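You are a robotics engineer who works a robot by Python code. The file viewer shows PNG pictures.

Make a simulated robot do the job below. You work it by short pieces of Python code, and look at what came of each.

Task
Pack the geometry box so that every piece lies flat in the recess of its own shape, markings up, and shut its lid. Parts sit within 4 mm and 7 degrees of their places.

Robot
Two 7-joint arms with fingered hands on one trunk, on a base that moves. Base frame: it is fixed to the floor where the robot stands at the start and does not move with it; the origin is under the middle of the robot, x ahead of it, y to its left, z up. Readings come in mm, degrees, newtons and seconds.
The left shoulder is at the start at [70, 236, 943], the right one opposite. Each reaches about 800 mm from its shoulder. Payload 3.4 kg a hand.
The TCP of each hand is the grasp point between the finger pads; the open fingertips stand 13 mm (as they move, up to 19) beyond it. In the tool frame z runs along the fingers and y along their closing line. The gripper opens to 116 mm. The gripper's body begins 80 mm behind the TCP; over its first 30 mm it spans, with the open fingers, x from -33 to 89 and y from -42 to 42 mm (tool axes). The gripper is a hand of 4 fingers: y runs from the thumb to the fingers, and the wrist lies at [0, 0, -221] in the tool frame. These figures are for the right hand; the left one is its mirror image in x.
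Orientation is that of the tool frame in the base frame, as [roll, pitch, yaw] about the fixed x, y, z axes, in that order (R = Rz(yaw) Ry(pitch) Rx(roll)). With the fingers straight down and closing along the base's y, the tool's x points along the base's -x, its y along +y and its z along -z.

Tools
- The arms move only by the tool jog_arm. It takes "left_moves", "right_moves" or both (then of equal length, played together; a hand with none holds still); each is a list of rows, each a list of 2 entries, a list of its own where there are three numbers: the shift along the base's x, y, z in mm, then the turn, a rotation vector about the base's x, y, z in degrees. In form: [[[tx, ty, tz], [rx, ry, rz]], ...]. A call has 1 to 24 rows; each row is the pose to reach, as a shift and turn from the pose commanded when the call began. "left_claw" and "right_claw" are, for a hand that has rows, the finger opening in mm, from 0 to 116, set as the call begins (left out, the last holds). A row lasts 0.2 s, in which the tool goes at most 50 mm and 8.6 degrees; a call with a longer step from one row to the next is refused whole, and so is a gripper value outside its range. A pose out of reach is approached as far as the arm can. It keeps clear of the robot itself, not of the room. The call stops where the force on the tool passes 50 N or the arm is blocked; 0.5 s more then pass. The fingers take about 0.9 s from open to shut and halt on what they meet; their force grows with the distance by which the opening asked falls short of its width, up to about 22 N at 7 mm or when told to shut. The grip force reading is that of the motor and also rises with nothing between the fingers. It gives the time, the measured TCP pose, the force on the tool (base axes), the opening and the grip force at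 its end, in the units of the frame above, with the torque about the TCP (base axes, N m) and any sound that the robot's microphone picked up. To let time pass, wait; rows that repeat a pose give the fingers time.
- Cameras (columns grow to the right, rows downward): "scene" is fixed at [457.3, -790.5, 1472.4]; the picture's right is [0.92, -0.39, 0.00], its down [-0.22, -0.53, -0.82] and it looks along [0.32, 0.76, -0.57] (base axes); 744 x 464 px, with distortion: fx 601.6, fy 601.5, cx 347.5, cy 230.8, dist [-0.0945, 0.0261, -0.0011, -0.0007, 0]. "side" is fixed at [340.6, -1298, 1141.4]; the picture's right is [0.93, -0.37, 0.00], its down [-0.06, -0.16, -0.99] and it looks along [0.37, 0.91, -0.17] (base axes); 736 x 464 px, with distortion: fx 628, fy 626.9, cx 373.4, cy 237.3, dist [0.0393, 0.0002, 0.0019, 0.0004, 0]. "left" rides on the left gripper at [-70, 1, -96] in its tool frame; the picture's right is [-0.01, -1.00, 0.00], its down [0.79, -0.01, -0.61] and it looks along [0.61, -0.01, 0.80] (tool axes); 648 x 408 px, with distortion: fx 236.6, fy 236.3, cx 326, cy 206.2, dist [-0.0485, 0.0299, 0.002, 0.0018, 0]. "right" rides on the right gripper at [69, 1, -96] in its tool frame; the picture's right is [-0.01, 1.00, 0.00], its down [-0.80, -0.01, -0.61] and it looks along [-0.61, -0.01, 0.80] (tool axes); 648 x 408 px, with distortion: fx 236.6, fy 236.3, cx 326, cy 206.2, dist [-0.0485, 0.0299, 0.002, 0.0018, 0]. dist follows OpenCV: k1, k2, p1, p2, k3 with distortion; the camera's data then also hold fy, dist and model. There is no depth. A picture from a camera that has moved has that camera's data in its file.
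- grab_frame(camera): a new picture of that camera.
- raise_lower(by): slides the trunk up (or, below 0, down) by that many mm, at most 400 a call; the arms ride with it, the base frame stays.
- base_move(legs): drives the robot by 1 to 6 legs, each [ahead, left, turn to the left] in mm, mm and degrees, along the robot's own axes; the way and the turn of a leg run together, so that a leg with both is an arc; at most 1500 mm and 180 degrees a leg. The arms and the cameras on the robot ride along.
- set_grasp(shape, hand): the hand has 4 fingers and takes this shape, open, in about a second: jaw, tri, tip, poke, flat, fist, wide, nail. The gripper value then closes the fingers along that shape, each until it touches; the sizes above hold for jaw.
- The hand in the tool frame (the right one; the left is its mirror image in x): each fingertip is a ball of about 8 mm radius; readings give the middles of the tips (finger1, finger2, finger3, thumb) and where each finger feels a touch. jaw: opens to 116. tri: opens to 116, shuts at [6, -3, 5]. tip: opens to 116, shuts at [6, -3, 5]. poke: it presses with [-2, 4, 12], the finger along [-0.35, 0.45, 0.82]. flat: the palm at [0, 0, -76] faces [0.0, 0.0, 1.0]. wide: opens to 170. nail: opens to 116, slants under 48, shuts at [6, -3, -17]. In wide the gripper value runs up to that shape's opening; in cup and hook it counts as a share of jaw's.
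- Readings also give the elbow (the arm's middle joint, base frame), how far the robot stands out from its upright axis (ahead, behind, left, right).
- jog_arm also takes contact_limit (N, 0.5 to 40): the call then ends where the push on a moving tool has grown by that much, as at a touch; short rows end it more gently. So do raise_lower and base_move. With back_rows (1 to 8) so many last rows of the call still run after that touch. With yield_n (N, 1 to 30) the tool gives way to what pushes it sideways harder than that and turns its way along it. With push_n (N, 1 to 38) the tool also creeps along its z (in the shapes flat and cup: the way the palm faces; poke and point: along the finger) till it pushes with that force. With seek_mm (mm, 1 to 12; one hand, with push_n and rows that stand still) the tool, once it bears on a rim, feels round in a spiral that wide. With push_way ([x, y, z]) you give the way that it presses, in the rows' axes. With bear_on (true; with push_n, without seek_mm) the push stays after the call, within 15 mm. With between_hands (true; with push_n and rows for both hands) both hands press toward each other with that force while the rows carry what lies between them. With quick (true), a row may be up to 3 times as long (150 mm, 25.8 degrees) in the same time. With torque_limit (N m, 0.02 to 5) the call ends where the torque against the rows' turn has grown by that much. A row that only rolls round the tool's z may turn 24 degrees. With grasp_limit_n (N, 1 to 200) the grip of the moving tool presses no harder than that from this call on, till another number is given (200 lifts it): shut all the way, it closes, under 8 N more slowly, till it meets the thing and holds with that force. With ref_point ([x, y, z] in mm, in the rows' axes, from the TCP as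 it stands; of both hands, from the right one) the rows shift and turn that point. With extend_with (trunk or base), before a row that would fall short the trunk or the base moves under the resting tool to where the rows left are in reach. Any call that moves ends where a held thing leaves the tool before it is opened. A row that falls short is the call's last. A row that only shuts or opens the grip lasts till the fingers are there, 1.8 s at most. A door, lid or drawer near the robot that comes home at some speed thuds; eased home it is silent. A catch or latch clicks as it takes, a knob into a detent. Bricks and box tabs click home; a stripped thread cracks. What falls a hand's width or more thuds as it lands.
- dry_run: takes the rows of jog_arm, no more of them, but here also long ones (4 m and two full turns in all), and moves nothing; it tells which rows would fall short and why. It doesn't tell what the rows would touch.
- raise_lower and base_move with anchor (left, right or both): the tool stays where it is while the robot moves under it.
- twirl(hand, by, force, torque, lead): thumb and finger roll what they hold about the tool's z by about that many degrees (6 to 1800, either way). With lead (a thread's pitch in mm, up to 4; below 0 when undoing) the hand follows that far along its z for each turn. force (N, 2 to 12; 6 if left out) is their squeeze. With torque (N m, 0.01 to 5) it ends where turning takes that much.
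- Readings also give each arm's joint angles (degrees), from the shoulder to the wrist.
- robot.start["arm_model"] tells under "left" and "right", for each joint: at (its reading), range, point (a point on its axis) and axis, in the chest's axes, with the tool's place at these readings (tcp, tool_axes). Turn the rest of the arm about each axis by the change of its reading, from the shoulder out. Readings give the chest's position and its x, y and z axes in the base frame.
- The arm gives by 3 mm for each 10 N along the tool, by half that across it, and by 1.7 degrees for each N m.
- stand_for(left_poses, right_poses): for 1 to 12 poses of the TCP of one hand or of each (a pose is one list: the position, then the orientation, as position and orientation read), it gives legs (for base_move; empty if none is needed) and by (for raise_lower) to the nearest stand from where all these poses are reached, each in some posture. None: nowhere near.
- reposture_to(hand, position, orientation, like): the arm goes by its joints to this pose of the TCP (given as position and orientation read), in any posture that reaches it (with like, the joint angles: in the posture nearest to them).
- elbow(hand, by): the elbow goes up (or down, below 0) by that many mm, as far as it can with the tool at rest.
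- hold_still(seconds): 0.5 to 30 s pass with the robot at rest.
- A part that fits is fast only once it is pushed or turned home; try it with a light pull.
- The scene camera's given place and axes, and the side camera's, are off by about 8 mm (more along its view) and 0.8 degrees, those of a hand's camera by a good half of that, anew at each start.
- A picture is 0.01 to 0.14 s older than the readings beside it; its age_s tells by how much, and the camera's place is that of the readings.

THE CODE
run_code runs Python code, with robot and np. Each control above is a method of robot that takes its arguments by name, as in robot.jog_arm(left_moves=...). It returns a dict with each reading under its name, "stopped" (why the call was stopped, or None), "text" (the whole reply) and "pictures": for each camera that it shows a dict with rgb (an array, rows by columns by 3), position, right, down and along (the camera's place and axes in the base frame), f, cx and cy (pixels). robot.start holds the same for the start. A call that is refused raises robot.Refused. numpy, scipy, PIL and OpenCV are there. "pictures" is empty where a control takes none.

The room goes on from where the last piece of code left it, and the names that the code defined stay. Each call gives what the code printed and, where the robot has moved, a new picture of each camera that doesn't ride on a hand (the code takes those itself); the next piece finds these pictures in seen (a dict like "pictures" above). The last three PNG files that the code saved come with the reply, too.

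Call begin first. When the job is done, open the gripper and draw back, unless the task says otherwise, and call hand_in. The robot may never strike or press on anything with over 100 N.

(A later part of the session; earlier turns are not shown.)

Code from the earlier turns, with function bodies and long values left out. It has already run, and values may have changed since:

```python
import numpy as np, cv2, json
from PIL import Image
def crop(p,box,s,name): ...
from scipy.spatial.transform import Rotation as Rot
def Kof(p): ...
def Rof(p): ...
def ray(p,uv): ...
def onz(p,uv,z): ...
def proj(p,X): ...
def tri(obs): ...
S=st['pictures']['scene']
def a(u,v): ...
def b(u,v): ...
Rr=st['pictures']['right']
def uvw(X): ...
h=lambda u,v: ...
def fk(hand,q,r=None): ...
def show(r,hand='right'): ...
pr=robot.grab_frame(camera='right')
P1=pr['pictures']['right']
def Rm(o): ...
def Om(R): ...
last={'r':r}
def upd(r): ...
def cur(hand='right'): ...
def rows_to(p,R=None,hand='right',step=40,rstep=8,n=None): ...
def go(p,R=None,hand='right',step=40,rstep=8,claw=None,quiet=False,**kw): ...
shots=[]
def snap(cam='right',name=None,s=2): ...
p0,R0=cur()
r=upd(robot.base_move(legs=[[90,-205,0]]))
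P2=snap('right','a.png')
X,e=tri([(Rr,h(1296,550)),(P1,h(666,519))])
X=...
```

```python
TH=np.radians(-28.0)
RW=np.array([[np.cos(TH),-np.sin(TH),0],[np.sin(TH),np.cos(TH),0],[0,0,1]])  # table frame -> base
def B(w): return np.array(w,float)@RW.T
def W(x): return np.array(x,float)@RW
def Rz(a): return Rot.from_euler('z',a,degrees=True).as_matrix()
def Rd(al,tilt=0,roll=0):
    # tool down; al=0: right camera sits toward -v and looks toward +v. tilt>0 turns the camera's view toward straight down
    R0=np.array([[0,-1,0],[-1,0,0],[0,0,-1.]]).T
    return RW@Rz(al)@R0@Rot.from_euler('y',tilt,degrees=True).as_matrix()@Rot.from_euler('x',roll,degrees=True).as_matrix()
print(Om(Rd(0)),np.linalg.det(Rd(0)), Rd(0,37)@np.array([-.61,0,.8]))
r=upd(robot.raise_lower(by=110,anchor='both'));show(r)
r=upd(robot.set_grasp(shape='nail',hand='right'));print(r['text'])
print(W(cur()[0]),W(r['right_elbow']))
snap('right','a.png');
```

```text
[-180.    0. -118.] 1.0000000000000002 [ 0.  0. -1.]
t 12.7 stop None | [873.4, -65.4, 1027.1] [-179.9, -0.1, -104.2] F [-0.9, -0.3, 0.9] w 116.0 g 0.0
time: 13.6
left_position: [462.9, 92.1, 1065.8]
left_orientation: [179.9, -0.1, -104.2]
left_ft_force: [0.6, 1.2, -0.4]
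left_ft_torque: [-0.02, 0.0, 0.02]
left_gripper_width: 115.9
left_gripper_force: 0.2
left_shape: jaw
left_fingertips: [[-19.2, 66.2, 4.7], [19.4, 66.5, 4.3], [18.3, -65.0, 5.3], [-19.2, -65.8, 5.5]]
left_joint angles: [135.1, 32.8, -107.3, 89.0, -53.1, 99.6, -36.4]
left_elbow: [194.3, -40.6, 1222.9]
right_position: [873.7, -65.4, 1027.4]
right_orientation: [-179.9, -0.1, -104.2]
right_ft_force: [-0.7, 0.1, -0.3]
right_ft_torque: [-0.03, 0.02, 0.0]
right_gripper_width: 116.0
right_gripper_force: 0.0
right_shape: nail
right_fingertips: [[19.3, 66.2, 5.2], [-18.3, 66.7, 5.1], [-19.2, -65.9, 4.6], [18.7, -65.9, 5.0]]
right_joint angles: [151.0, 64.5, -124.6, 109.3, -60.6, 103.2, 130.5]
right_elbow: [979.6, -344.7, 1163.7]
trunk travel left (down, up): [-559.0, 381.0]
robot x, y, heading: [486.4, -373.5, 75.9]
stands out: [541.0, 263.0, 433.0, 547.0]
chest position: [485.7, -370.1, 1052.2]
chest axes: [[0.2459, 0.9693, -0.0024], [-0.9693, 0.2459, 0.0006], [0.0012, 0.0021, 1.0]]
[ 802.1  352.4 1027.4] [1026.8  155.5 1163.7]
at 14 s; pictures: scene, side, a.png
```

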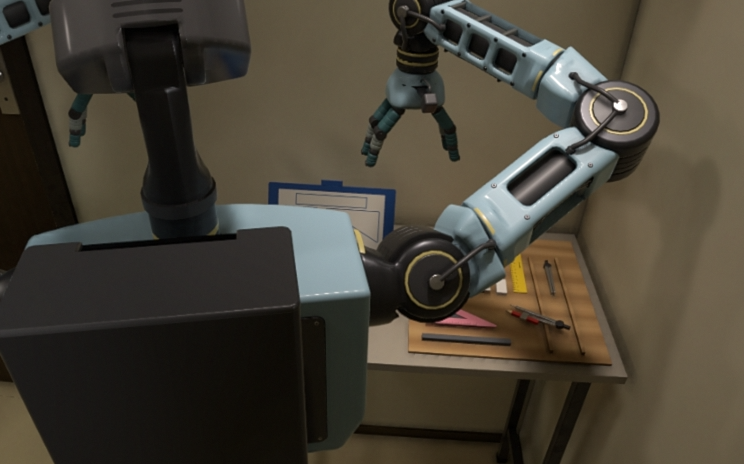

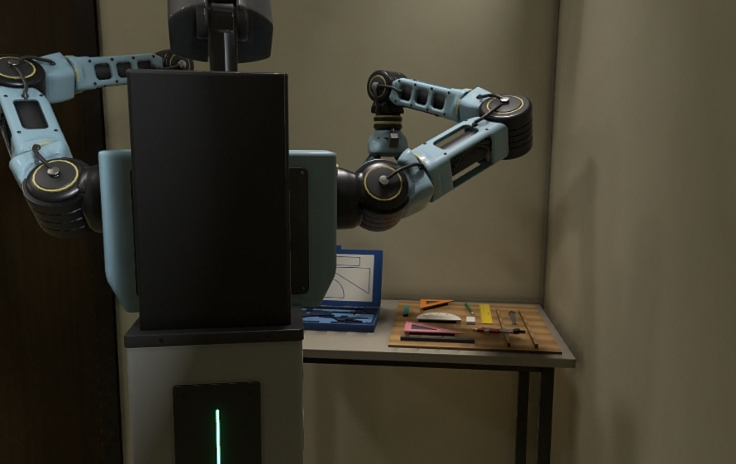

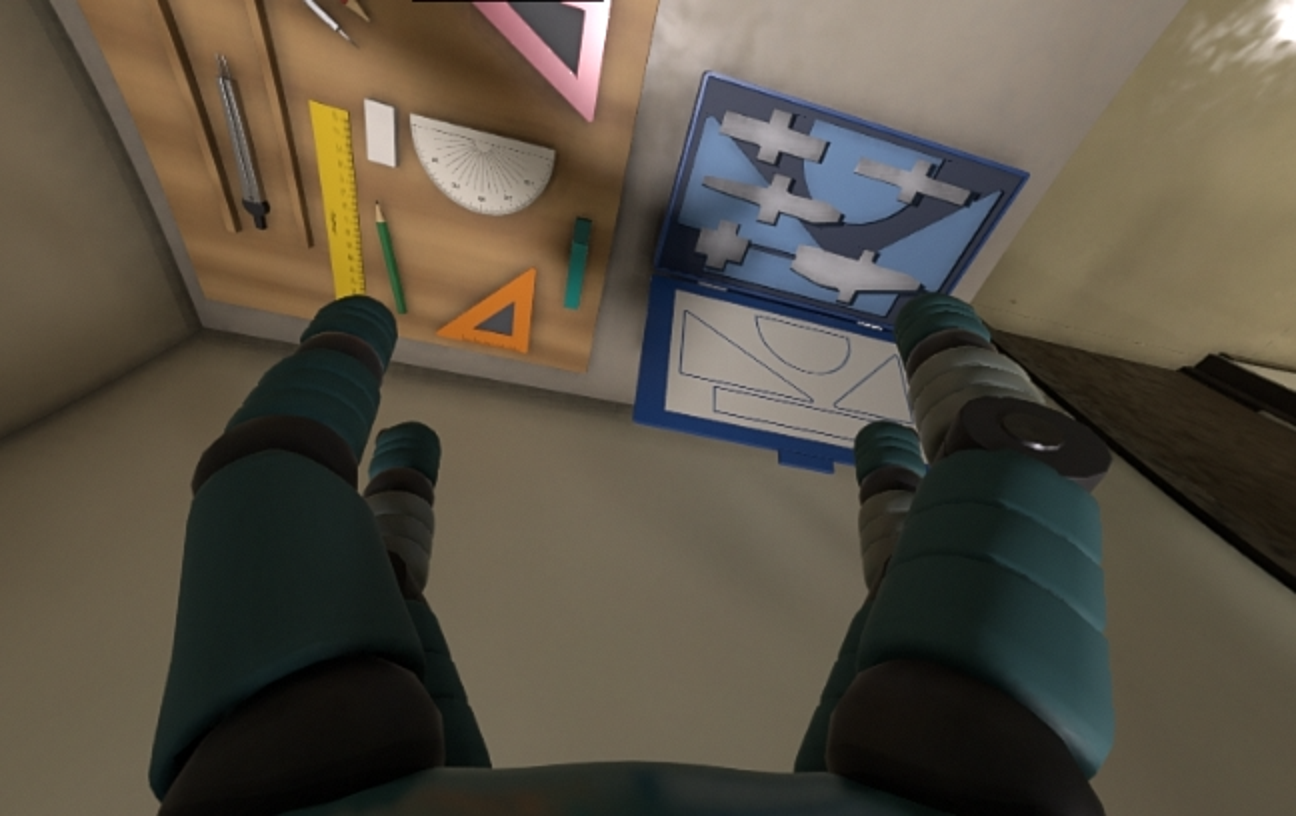

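```python
CAM=np.array([69,1,-96.])
def gow(w,R,**kw):
    r=go(B(w),R,quiet=True,**kw);hand=kw.get('hand','right')
    p,Rc=cur(hand)
    print('at',W(p),'err',np.round(np.linalg.norm(W(p)-w),1),'deg',np.round(Rot.from_matrix(Rc@R.T).magnitude()*57.3,1) if R is not None else '','elb',W(r[hand+'_elbow']),'q',np.round(r[hand+'_joint angles']).astype(int),'F',r[hand+'_ft_force'],'w',r[hand+'_gripper_width'])
    return r
def camat(c,al,tilt,roll=0):
    R=Rd(al,tilt,roll);return np.array(c,float)-W(R@CAM),R
survey=[]
def view(c,al,tilt,roll=0,name=None):
    w,R=camat(c,al,tilt,roll);r=gow(w,R)
    r=upd(robot.hold_still(seconds=0.5))
    p=snap('right');survey.append(p)
    if name: Image.fromarray(p['rgb'][::-1,::-1]).resize((1296,816),Image.BICUBIC).save(name)
    return p
view((890,300,1000),0,20,name='a.png')
view((1010,300,980),0,20,name='b.png')
view((990,410,970),0,15,name='c.png');
```

```text
at [891.5 331.9 884.3] err 2.0 deg 0.2 elb [1061.3  147.1 1085.2] q [ 130   80 -127  106  -70  106  130] F [0.9, -0.5, 1.1] w 116.0
at [1010.2  328.7  867.2] err 3.5 deg 0.2 elb [1078.6  105.3 1047.5] q [ 128   93 -123   97  -84  114  110] F [0.2, -0.1, -1.1] w 116.0
at [986.3 449.9 860.8] err 5.2 deg 0.5 elb [1018.4  202.5 1095.2] q [ 115   66 -123   67  -74  100  101] F [0.1, 0.0, 0.5] w 116.0
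at 19 s; pictures: scene, side, a.png, b.png, c.png
```

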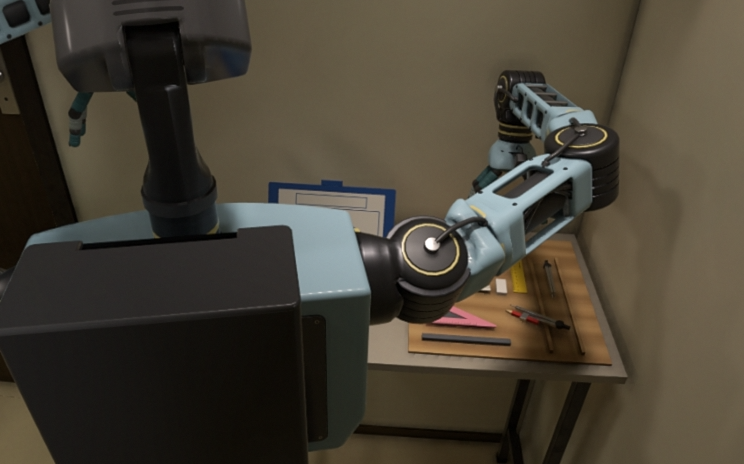

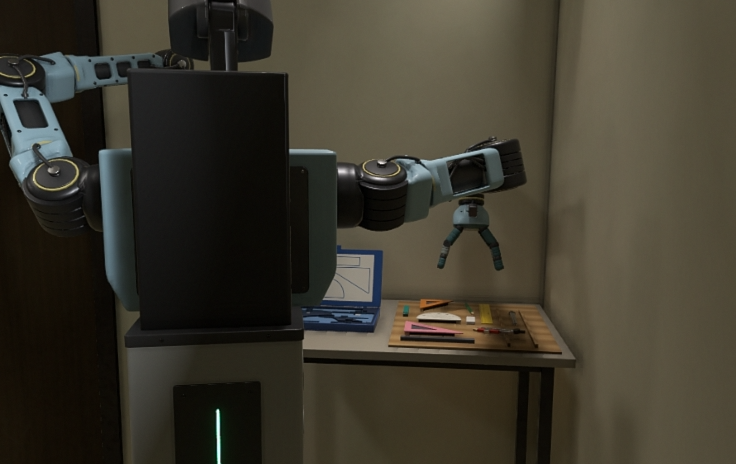

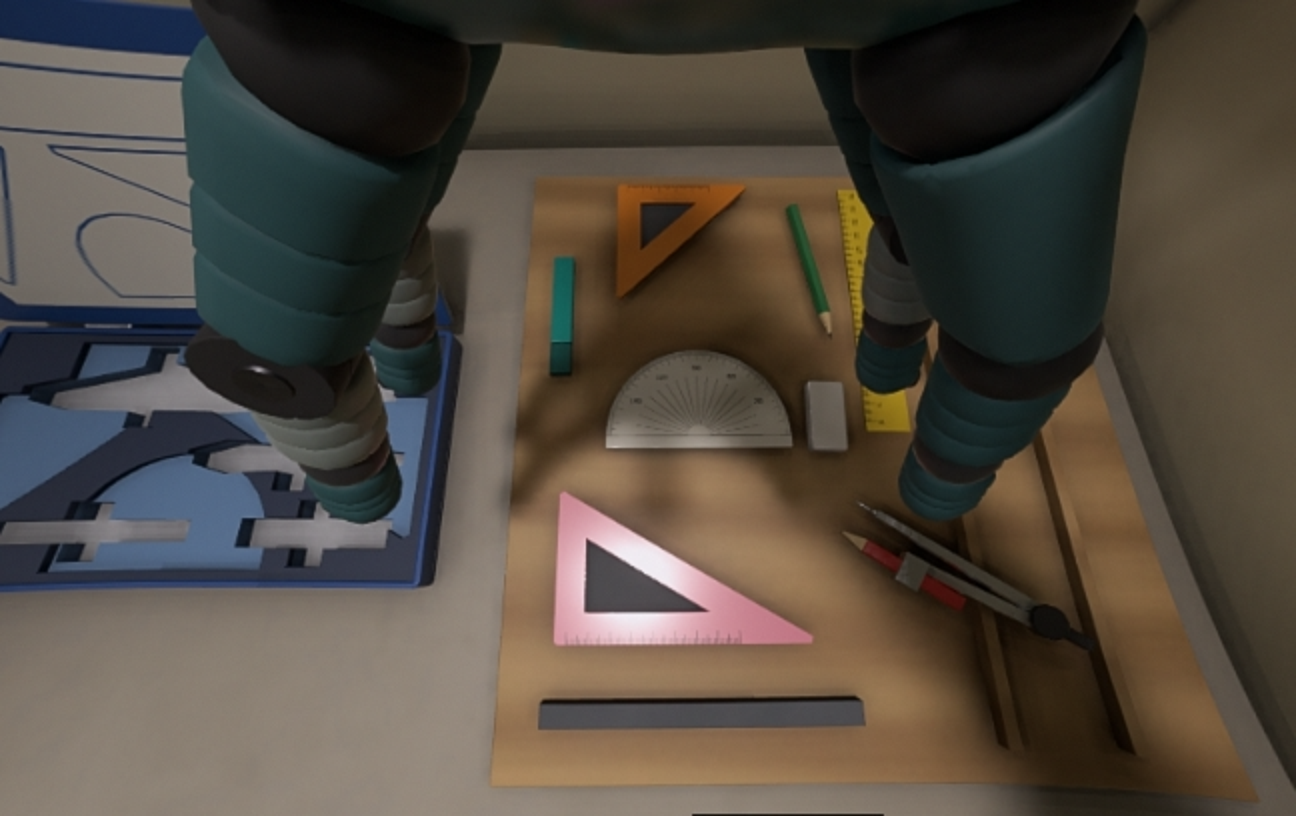

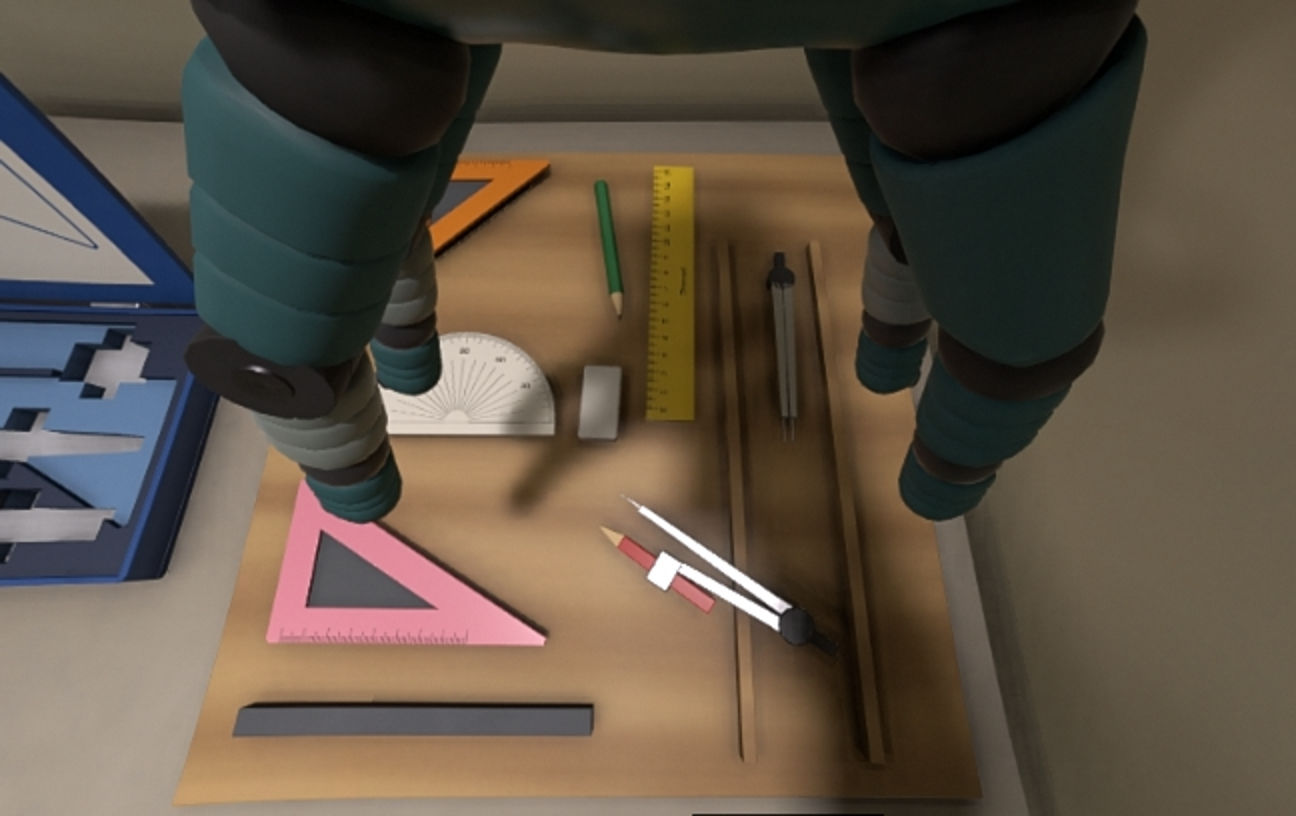

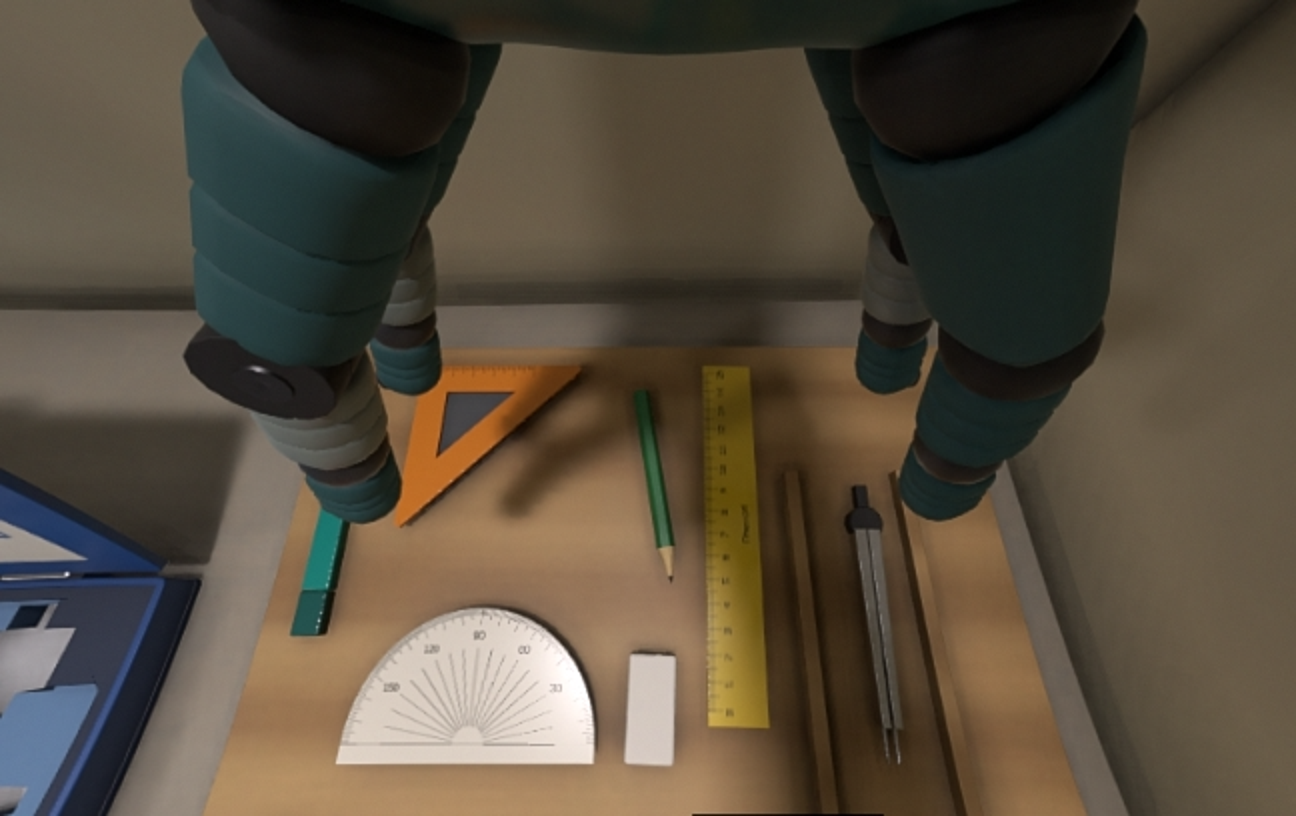

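```python
print(W(cur()[0]),camat((990,410,970),0,15)[0])
view((880,400,980),0,15)
view((800,310,1010),0,20)
view((715,315,960),0,20,name='a.png')
view((600,315,960),0,20,name='b.png')
view((655,290,1000),0,15,name='c.png');
```

```text
[987.8 450.3 860. ] [991.  451.8 859.4]
at [885.1 444.1 866.8] err 5.4 deg 0.2 elb [1002.4  217.7 1101.7] q [ 114   62 -119   79  -70   98  118] F [-0.9, 0.1, 0.4] w 116.0
at [801.6 345.2 898.3] err 3.9 deg 0.3 elb [1014.3  201.6 1115.2] q [ 122   65 -118  105  -62  101  141] F [-0.7, -0.1, 0.5] w 116.0
at [714.6 346.7 846.3] err 1.4 deg 0.5 elb [ 959.8  245.9 1113. ] q [ 112   51 -117  102  -61   88  149] F [0.6, 0.4, -0.4] w 116.0
at [601.5 343.4 848.1] err 4.1 deg 0.6 elb [ 867.2  284.9 1117.7] q [ 108   30 -113   90  -56   85  156] F [-0.1, -0.6, 0.5] w 116.0
at [657.1 334.8 887.5] err 3.7 deg 0.4 elb [ 930.8  257.3 1141.2] q [ 116   43 -113  104  -58   87  158] F [0.8, 0.2, -0.1] w 116.0
at 28 s; pictures: scene, side, a.png, b.png, c.png
```

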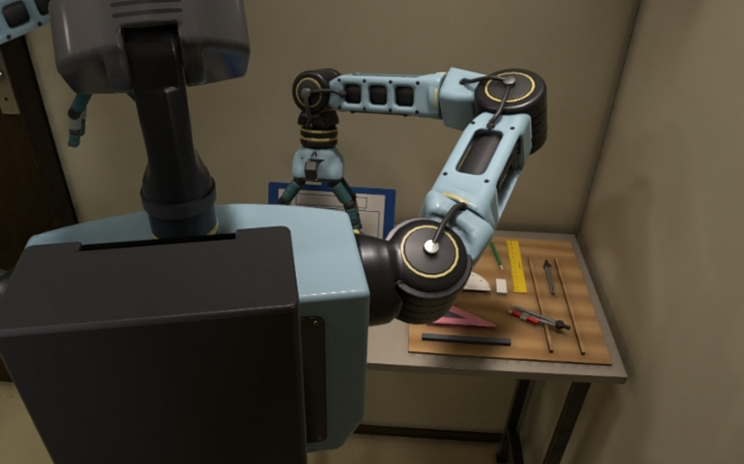

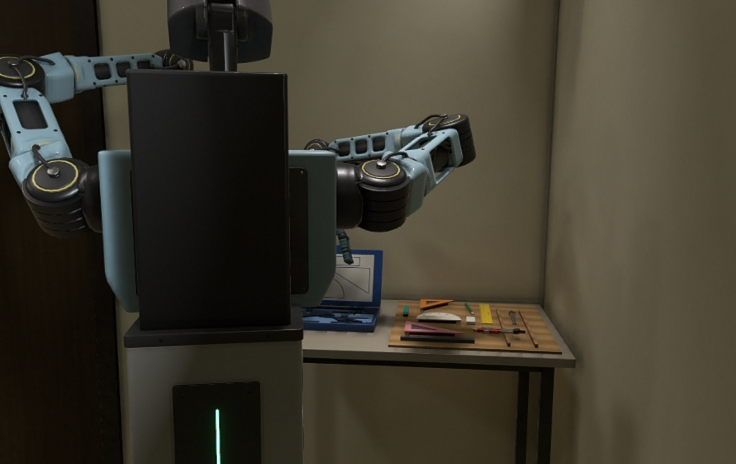

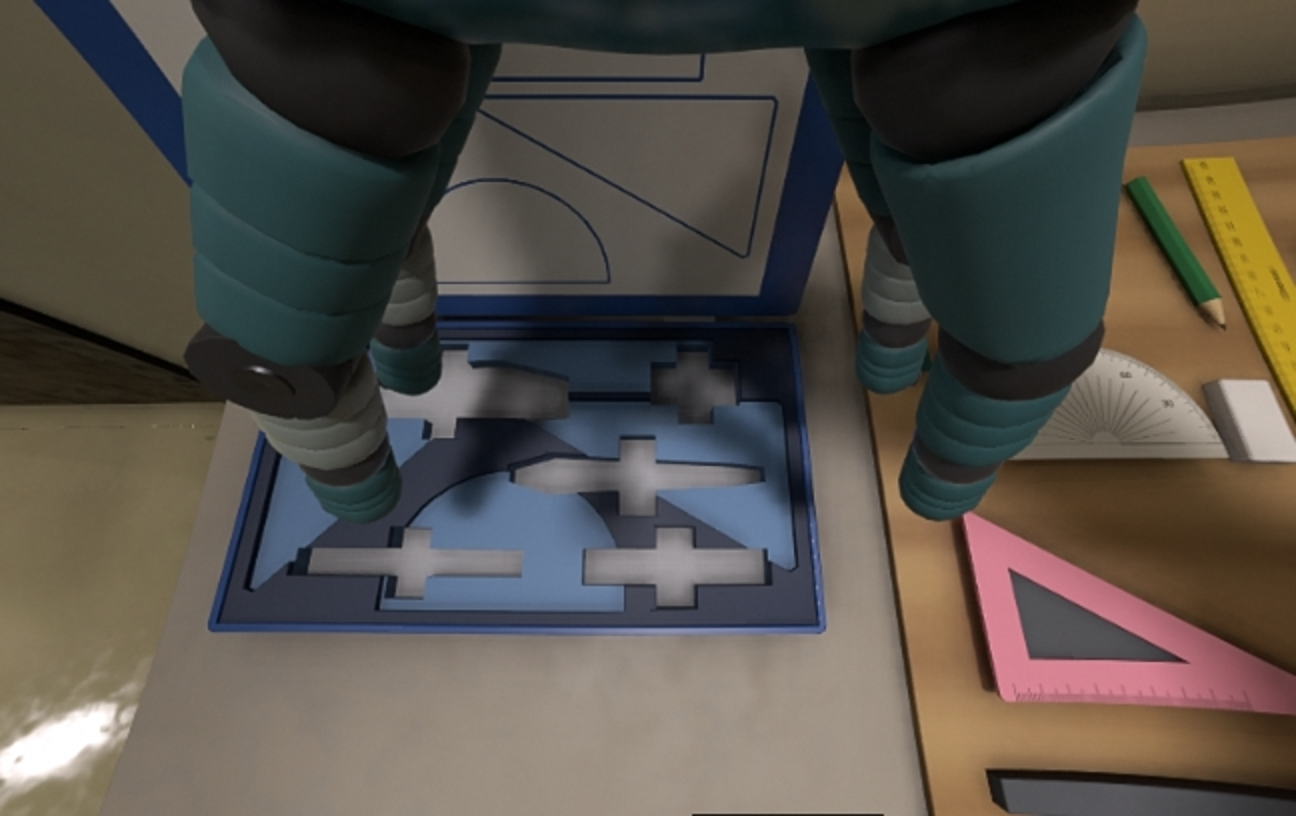

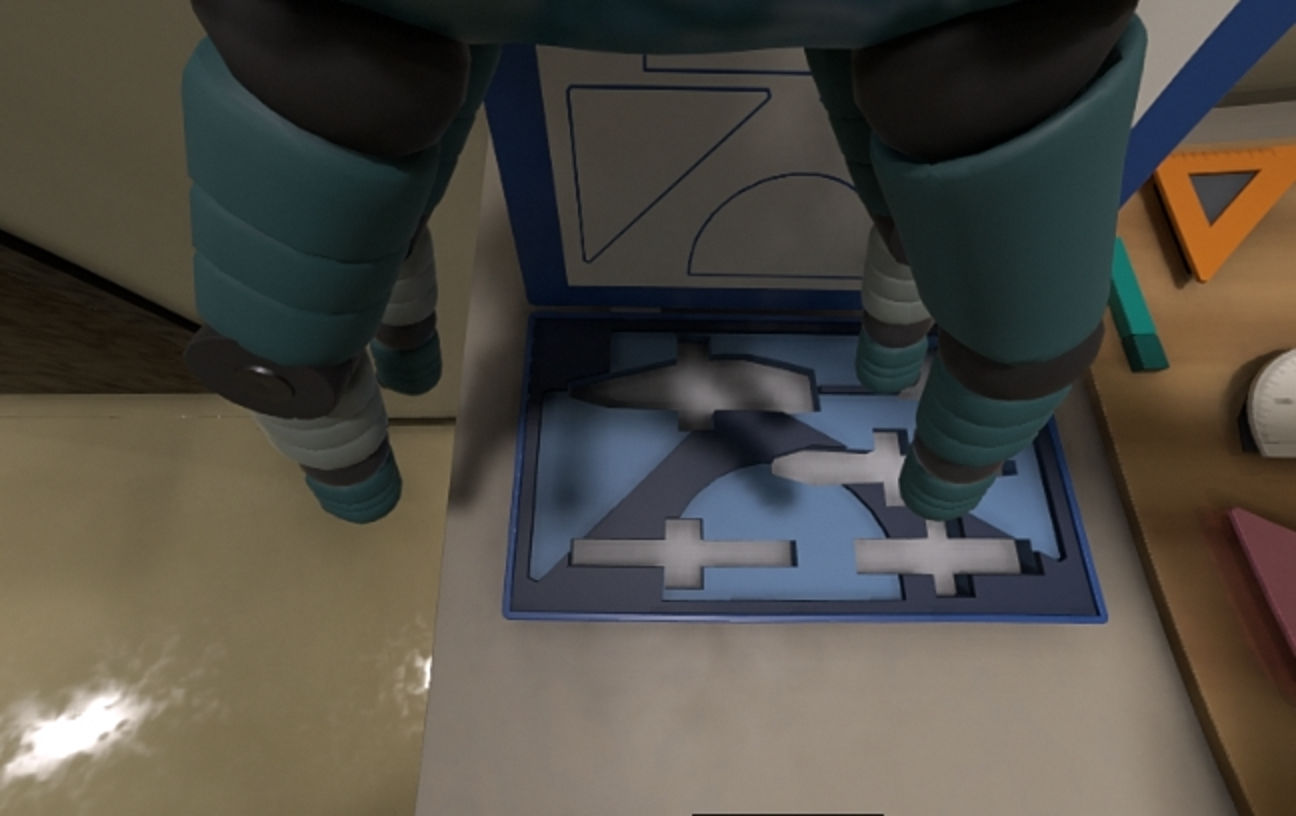

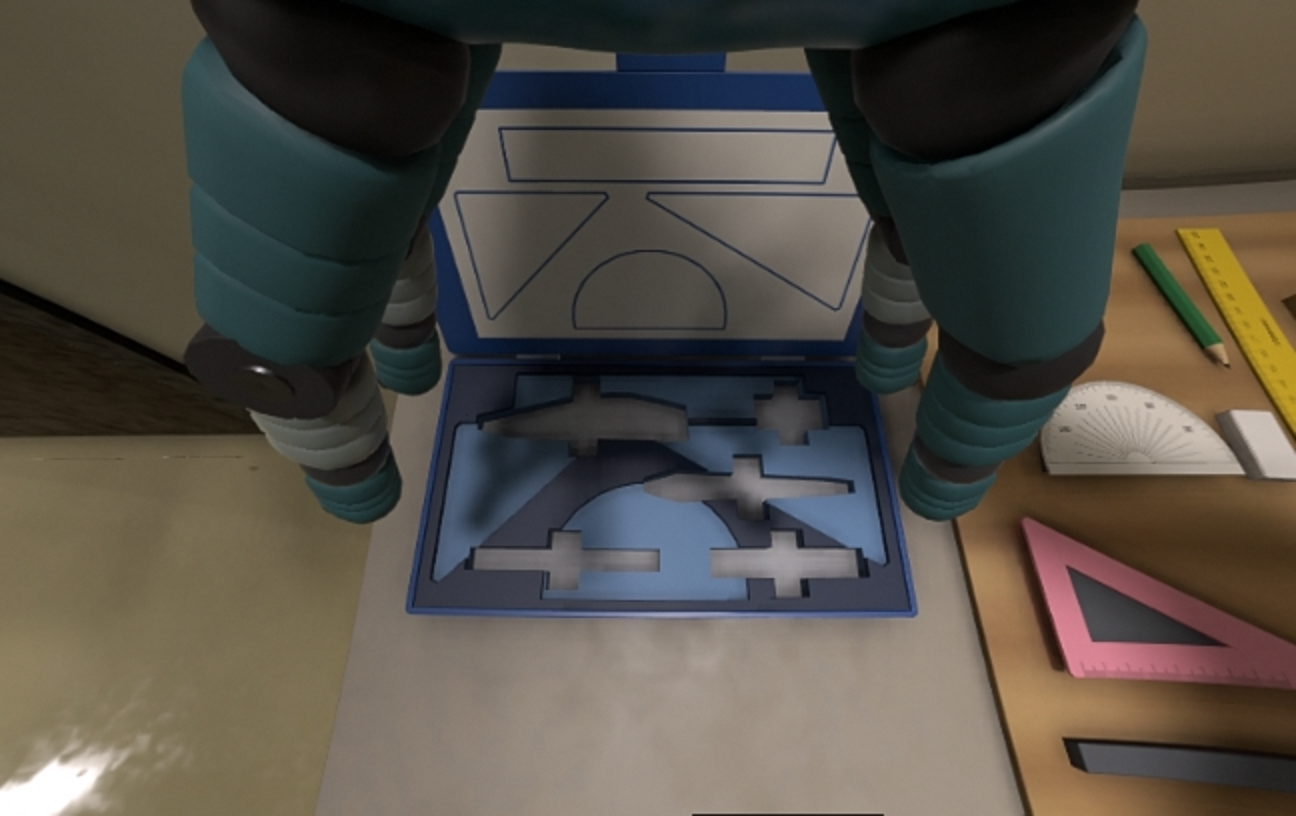

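```python
view((730,320,1000),45,10)
view((760,345,980),90,10,name='a.png')
view((900,345,980),90,10)
view((1040,370,970),90,10,name='b.png')
view((980,440,970),135,5)
view((920,450,970),180,5,name='c.png');
```

```text
at [693.8 356.8 895. ] err 1.7 deg 0.2 elb [ 945.2  250.5 1136.6] q [ 117   46 -111  107  -69   93  115] F [0.4, 0.4, 0.6] w 116.0
at [709.7 345.6 871.3] err 2.4 deg 0.4 elb [ 959.3  247.3 1124.9] q [ 114   50 -110  116  -79   92   77] F [0.4, 0.2, 0.1] w 116.0
at [847.7 344.5 873.3] err 1.8 deg 0.4 elb [1055.2  160.  1082.4] q [ 118   79 -112  124  -88  100   58] F [-0.6, 0.0, 0.5] w 116.0
at [989.8 372.5 863.5] err 1.8 deg 0.5 elb [1080.3   95.5 1048.4] q [ 115   95 -108  111  -98  102   29] F [0.9, -0.5, 0.0] w 116.0
at [935.2 398.5 867.9] err 1.6 deg 0.4 elb [1075.   121.3 1059.4] q [ 112   89 -106  111  -93   95  -10] F [0.3, 0.1, 0.9] w 116.0
at [918.8 390.3 869.1] err 1.1 deg 0.1 elb [1076.6  110.4 1055.5] q [ 109   91 -102  114  -91   93  -53] F [-0.1, -0.1, 0.4] w 116.0
at 41 s; pictures: scene, side, a.png, b.png, c.png
```

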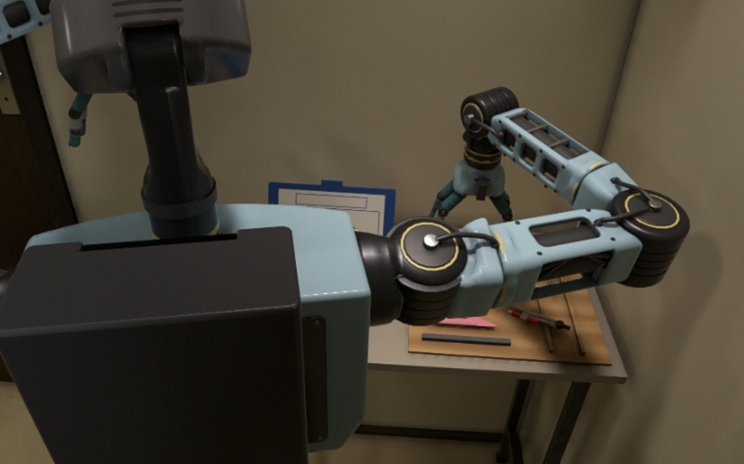

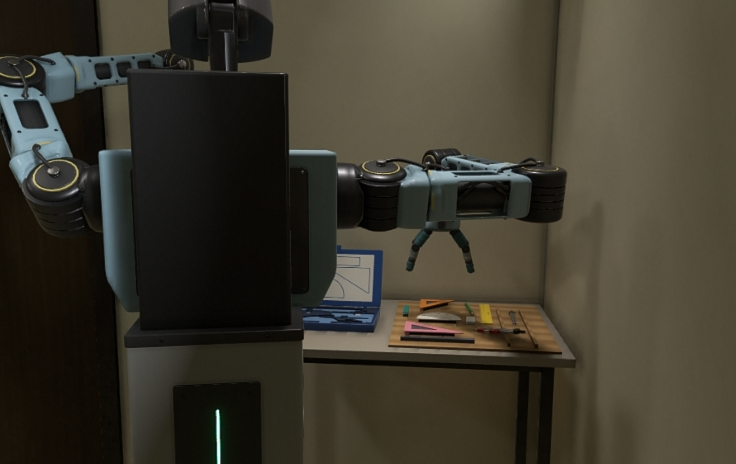

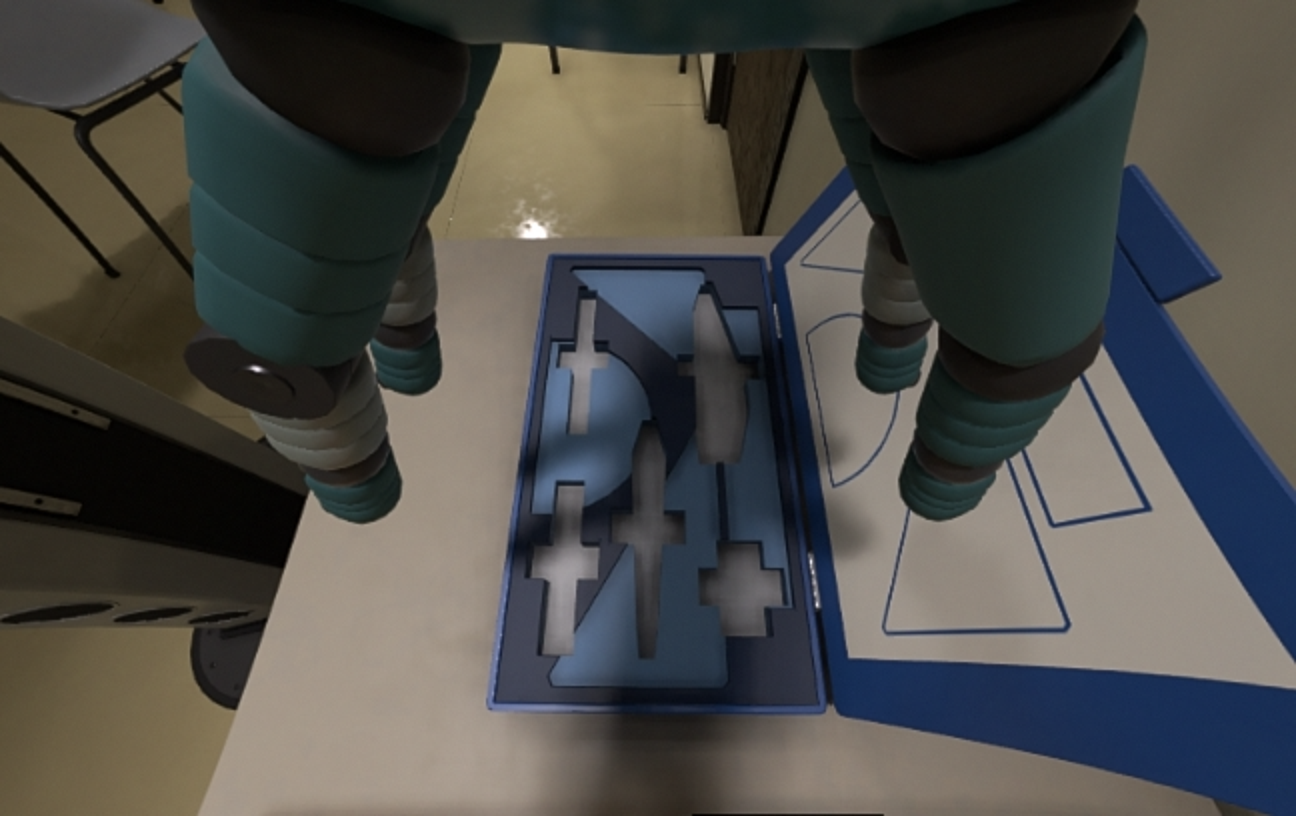

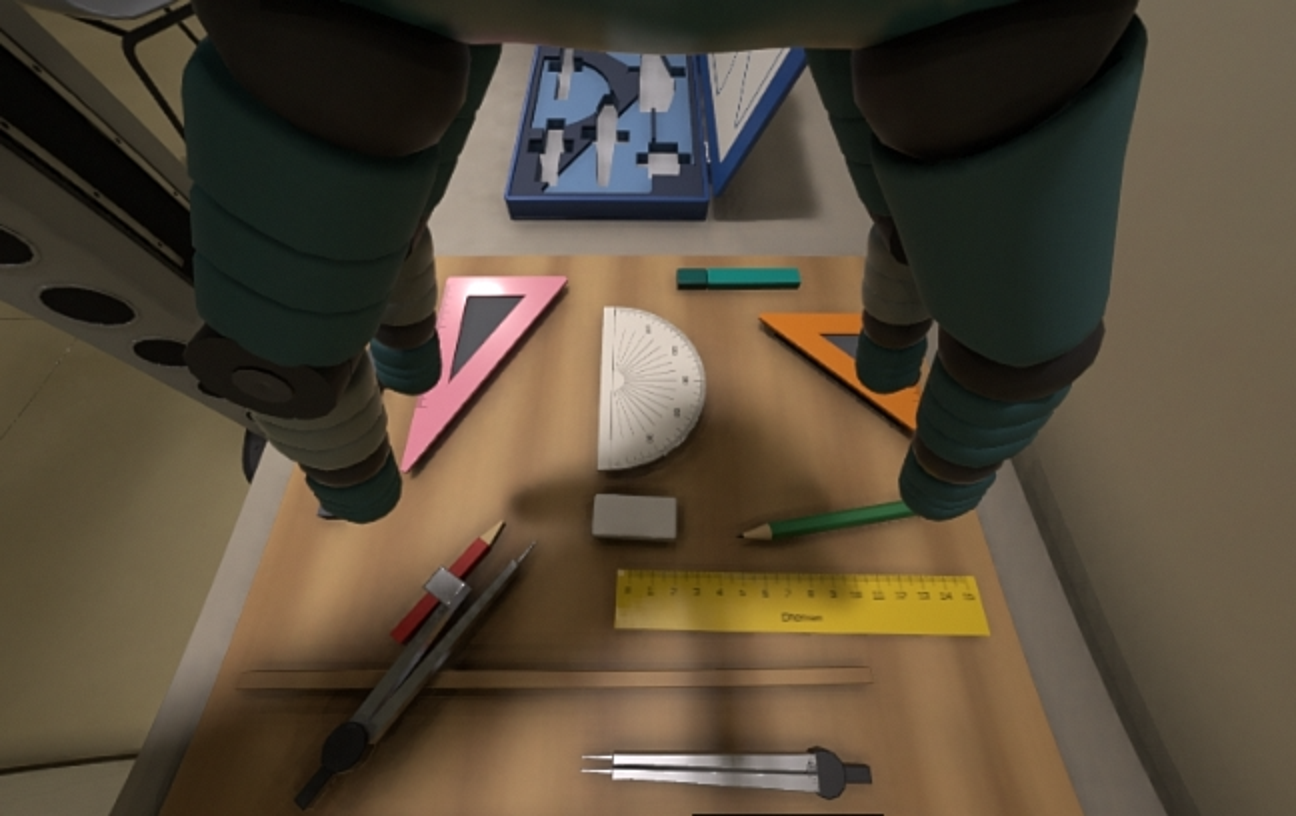

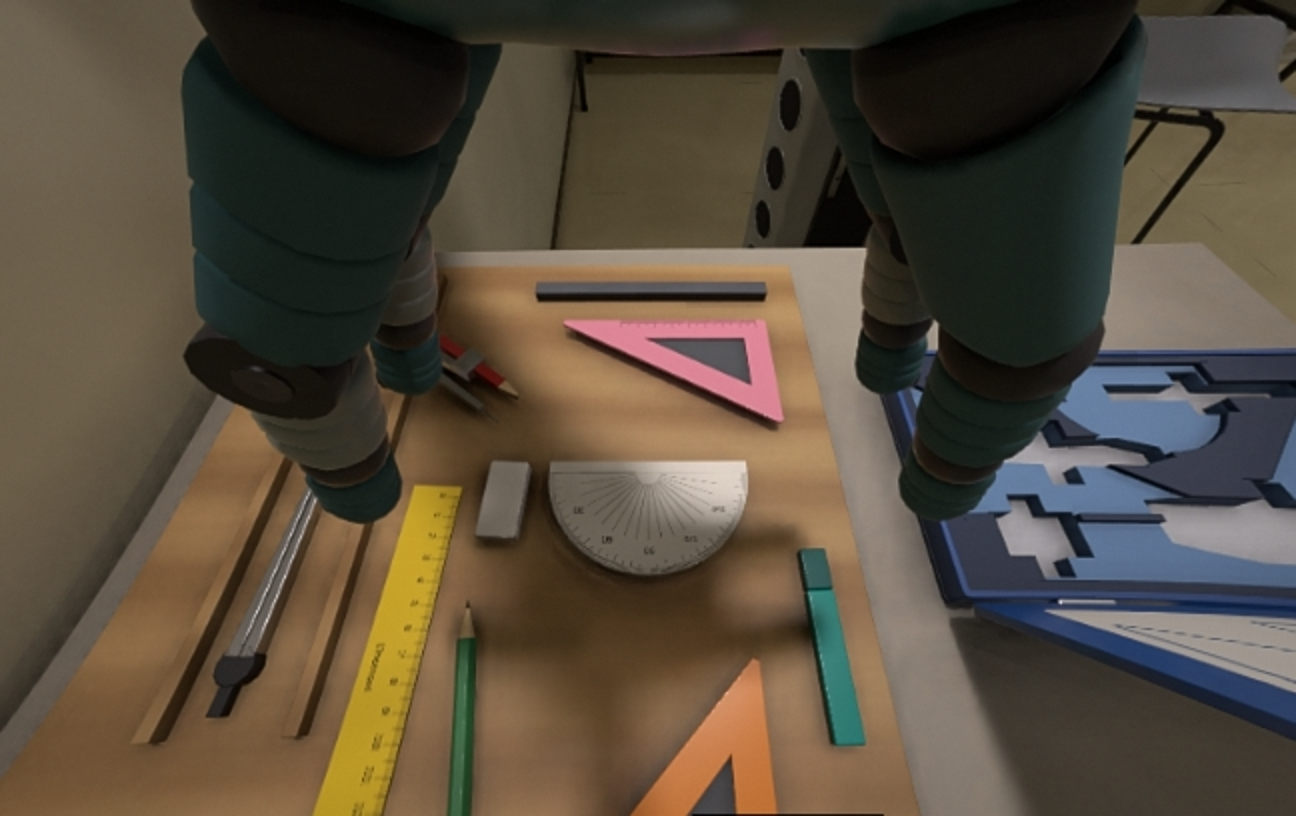

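```python
from scipy.optimize import least_squares
import scipy.sparse as sp
# mask of the hand in the open pose
stack=np.stack([p['rgb'] for p in survey]).astype(float)
M=np.zeros((816,1296),np.uint8)
cv2.fillPoly(M,[np.array([(175,0),(175,380),(245,430),(300,520),(360,535),(410,510),(412,400),(450,385),(450,200),(510,62),(795,62),(850,210),(848,385),(892,410),(890,500),(940,532),(1000,505),(1112,370),(1155,20),(1150,0)])],255)
M[806:,:]=255
HM=cv2.resize(M,(648,408),interpolation=cv2.INTER_NEAREST)[::-1,::-1].copy()==0
def ortho(p,z,u0,u1,v0,v1,res=0.5,mask=None,interp=cv2.INTER_CUBIC):
    us=np.arange(u0,u1,res);vs=np.arange(v1,v0,-res)
    U,V=np.meshgrid(us,vs);X=B(np.c_[U.ravel(),V.ravel(),np.full(U.size,z)])
    px=proj(p,X);c=(X-p['position'])@np.array(p['along']);cc=(X-p['position'])@Rof(p).T
    bad=(c<10)|((cc[:,0]**2+cc[:,1]**2)>3.2*c**2)
    px[bad]=-100
    mx=px[:,0].reshape(U.shape).astype(np.float32);my=px[:,1].reshape(U.shape).astype(np.float32)
    im=cv2.remap(p['rgb'],mx,my,interp)
    m=np.ones(p['rgb'].shape[:2],np.uint8) if mask is None else mask.astype(np.uint8)
    return im,cv2.remap(m,mx,my,cv2.INTER_NEAREST)>0
for p in survey[:3]:
    print(p['R'].T@(p['position']-p['tcp']),np.round(Rof(p)@p['R'],4).tolist())
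Z0=754
orth=[ortho(p,Z0,500,1160,190,580,0.5,HM) for p in survey]
def gray(im): return cv2.GaussianBlur(im.astype(np.float32),(0,0),0.8)
G=[gray(o[0]) for o in orth]
tracks=[];used=np.zeros(orth[0][1].shape,np.uint8)
hw=12;sw=16
for i,(im,m) in enumerate(orth):
    c=W(survey[i]['position'])
    yy,xx=np.mgrid[:m.shape[0],:m.shape[1]]
    near=(np.hypot(500+xx*.5-c[0],580-yy*.5-c[1])<170)
    inbox=((500+xx*.5>790)|((580-yy*.5<412)&(580-yy*.5>270)))
    mm=cv2.erode((m&near&inbox).astype(np.uint8),np.ones((31,31),np.uint8))*(used==0)
    g=cv2.cvtColor(G[i],cv2.COLOR_RGB2GRAY)
    cs=cv2.goodFeaturesToTrack(g,60,0.03,12,mask=mm.astype(np.uint8),blockSize=7)
    if cs is None: continue
    for x,y in cs.reshape(-1,2).astype(int):
        T=G[i][y-hw:y+hw+1,x-hw:x+hw+1];obs=[(i,proj(survey[i],B([500+x*.5,580-y*.5,Z0])))]
        if T.shape[:2]!=(2*hw+1,2*hw+1): continue
        for j in range(len(orth)):
            if j==i: continue
            a0=hw+sw
            if y<a0 or x<a0 or y+a0>=m.shape[0] or x+a0>=m.shape[1]: continue
            if not orth[j][1][y-hw-6:y+hw+7,x-hw-6:x+hw+7].all(): continue
            cj=W(survey[j]['position'])
            if np.hypot(500+x*.5-cj[0],580-y*.5-cj[1])>230: continue
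            rr=cv2.matchTemplate(G[j][y-a0:y+a0+1,x-a0:x+a0+1],T,cv2.TM_CCOEFF_NORMED)
            _,mv,_,(bx,by)=cv2.minMaxLoc(rr)
            if mv<0.9 or bx in(0,2*sw) or by in (0,2*sw): continue
            dx=(rr[by,bx-1]-rr[by,bx+1])/(2*(rr[by,bx-1]-2*mv+rr[by,bx+1]));dy=(rr[by-1,bx]-rr[by+1,bx])/(2*(rr[by-1,bx]-2*mv+rr[by+1,bx]))
            obs.append((j,proj(survey[j],B([500+(x+bx+dx-sw)*.5,580-(y+by+dy-sw)*.5,Z0]))))
        if len(obs)>=3:
            tracks.append((B([500+x*.5,580-y*.5,Z0]),obs));cv2.circle(used,(int(x),int(y)),8,1,-1)
print(len(tracks),sum(len(t[1]) for t in tracks),np.bincount([o[0] for t in tracks for o in t[1]]))
```

```text
[ 69.6   0.9 -95.6] [[-0.0097, 1.0, 0.0012], [-0.7951, -0.0071, -0.6065], [-0.6065, -0.0068, 0.795]]
[ 70.4  -0.7 -96.7] [[-0.0118, 0.9999, -0.0023], [-0.7947, -0.0107, -0.607], [-0.607, -0.0052, 0.7947]]
[ 69.2   0.2 -96.5] [[-0.0073, 1.0, -0.0013], [-0.7934, -0.0066, -0.6086], [-0.6086, -0.0035, 0.7934]]
317 1589 [139 105 105 105 150 122  51  84  94  88 151 114 135 146]
at 41 s; pictures: none, as the robot has not moved
```

```python
def corr(p,m,e=None):
    q=dict(p);Rc=Rof(p)
    U,_,Vt=np.linalg.svd(Rc);Rc=U@Vt
    pos=np.array(p['position'])+Rc.T@m[:3]
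    Rn=Rot.from_rotvec(np.radians(m[3:6])).as_matrix()@Rc
    if e is not None:
        pos=pos+e[:3];Rn=Rn@Rot.from_rotvec(np.radians(e[3:6])).as_matrix().T
    q['position']=pos;q['right'],q['down'],q['along']=Rn
    return q
def runBA(pics,tracks,sp_=0.5,sr=0.12):
    n=len(pics);oi=np.array([o[0] for t in tracks for o in t[1]]);ti=np.array([k for k,t in enumerate(tracks) for o in t[1]]);uv=np.array([o[1] for t in tracks for o in t[1]])
    x0=np.r_[np.zeros(6+6*n),np.array([t[0] for t in tracks]).ravel()]
    def res(x):
        X=x[6+6*n:].reshape(-1,3);out=np.zeros_like(uv)
        for i in range(n):
            s=oi==i
            if s.any(): out[s]=proj(corr(pics[i],x[:6],x[6+6*i:12+6*i]),X[ti[s]])-uv[s]
        e=x[6:6+6*n].reshape(-1,6)/np.array([sp_]*3+[sr]*3)
        o=out/0.3;nr=np.linalg.norm(o,axis=1,keepdims=True);o=o*np.sqrt(np.log1p(nr**2/2)*2/(nr**2+1e-9))
        res.out=out
        return np.r_[o.ravel(),e.ravel(),x[:6]/np.array([5,5,5,.6,.6,.6])]
    Sp=sp.lil_matrix((2*len(oi)+6*n+6,len(x0)),dtype=int)
    for k in range(len(oi)):
        Sp[2*k:2*k+2,:6]=1;Sp[2*k:2*k+2,6+6*oi[k]:12+6*oi[k]]=1;Sp[2*k:2*k+2,6+6*n+3*ti[k]:9+6*n+3*ti[k]]=1
    for k in range(6*n): Sp[2*len(oi)+k,6+k]=1
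    for k in range(6): Sp[2*len(oi)+6*n+k,k]=1
    from scipy.optimize._numdiff import approx_derivative,group_columns
    import scipy.sparse.linalg as sla
    Sp=Sp.tocsr();gr=group_columns(Sp);x=x0.copy();lam=1e-2;f=res(x)
    for it in range(40):
        J=approx_derivative(res,x,sparsity=(Sp,gr),method='2-point',abs_step=1e-4);H=(J.T@J).tocsc()
        while True:
            dx=sla.spsolve(H+lam*sp.diags(H.diagonal()+1e-3),-J.T@f);fn=res(x+dx)
            if fn@fn<f@f or lam>1e4: break
            lam*=5
        imp=f@f-fn@fn;x+=dx;f=fn;lam=max(lam/5,1e-8)
        if imp<0.02 and it>5: break
    res(x);C=np.linalg.inv(H.toarray()+1e-6*np.eye(len(x)))
    print('cost',f@f,'it',it,'median px',np.median(np.linalg.norm(res.out,axis=1)),'sd mount',np.round(np.sqrt(np.diag(C)[:6]),2).tolist())
    return x[:6],x[6:6+6*n].reshape(-1,6),x[6+6*n:].reshape(-1,3)
import time;t0=time.time()
MNT,EE,XX=runBA(survey,tracks)
np.set_printoptions(precision=2)
print(MNT);print(EE);print(time.time()-t0)
XW=W(XX);print(np.histogram(XW[XW[:,0]>790,2],bins=np.arange(735,770,1.)))
print(np.histogram(XW[XW[:,0]<790,2],bins=np.arange(735,770,1.)))
```

```text
cost 3948.3964479064593 it 39 median px 0.2312893611754875 sd mount [0.26, 1.14, 2.39, 0.05, 0.05, 0.08]
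[ 1.41  0.14  1.11  0.13 -0.12  0.07]
[[ 0.12  0.29  0.19  0.   -0.05 -0.08]
 [-0.24  0.1  -0.43  0.06  0.04  0.02]
 [ 0.15  0.02  0.41 -0.15 -0.05 -0.03]
 [-0.04  0.08  0.79  0.05 -0.06 -0.02]
 [ 0.29 -0.22 -0.52 -0.01  0.01 -0.08]
 [-0.13  0.17 -0.41  0.09 -0.01  0.11]
 [ 0.44 -0.23  0.28 -0.01 -0.03 -0.15]
 [-0.78 -0.26  1.27 -0.08  0.09 -0.02]
 [ 0.15  0.14  0.68  0.01 -0.01 -0.03]
 [ 0.2   0.74 -0.88  0.08 -0.12  0.07]
 [ 0.09 -0.76 -0.36  0.05  0.01  0.01]
 [-0.17 -0.22 -0.19 -0.07  0.04  0.06]
 [-0.48  0.61 -0.09  0.02 -0.01  0.03]
 [ 0.45 -0.39 -0.73 -0.12 -0.15  0.14]]
6.767821311950684
(array([ 0,  0,  0,  1,  0,  2,  0,  1,  0,  1,  0,  1,  1,  1,  2,  3, 33,  9,  8,  4, 11,  7,  7, 19, 73,  7,  1,  0,  0,  1,  0,  0,  0,  0]), array([735., 736., 737., 738., 739., 740., 741., 742., 743., 744., 745., 746., 747., 748., 749., 750., 751., 752., 753., 754., 755., 756., 757., 758., 759.,
       760., 761., 762., 763., 764., 765., 766., 767., 768., 769.]))
(array([ 0,  0,  1,  0,  0,  0,  0,  1,  0,  1,  0,  0,  5,  8,  7,  5,  3,  4,  4,  3, 12, 10, 16, 24,  6,  4,  4,  3,  0,  0,  0,  0,  0,  0]), array([735., 736., 737., 738., 739., 740., 741., 742., 743., 744., 745., 746., 747., 748., 749., 750., 751., 752., 753., 754., 755., 756., 757., 758., 759.,
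       760., 761., 762., 763., 764., 765., 766., 767., 768., 769.]))
at 41 s; pictures: none, as the robot has not moved
```

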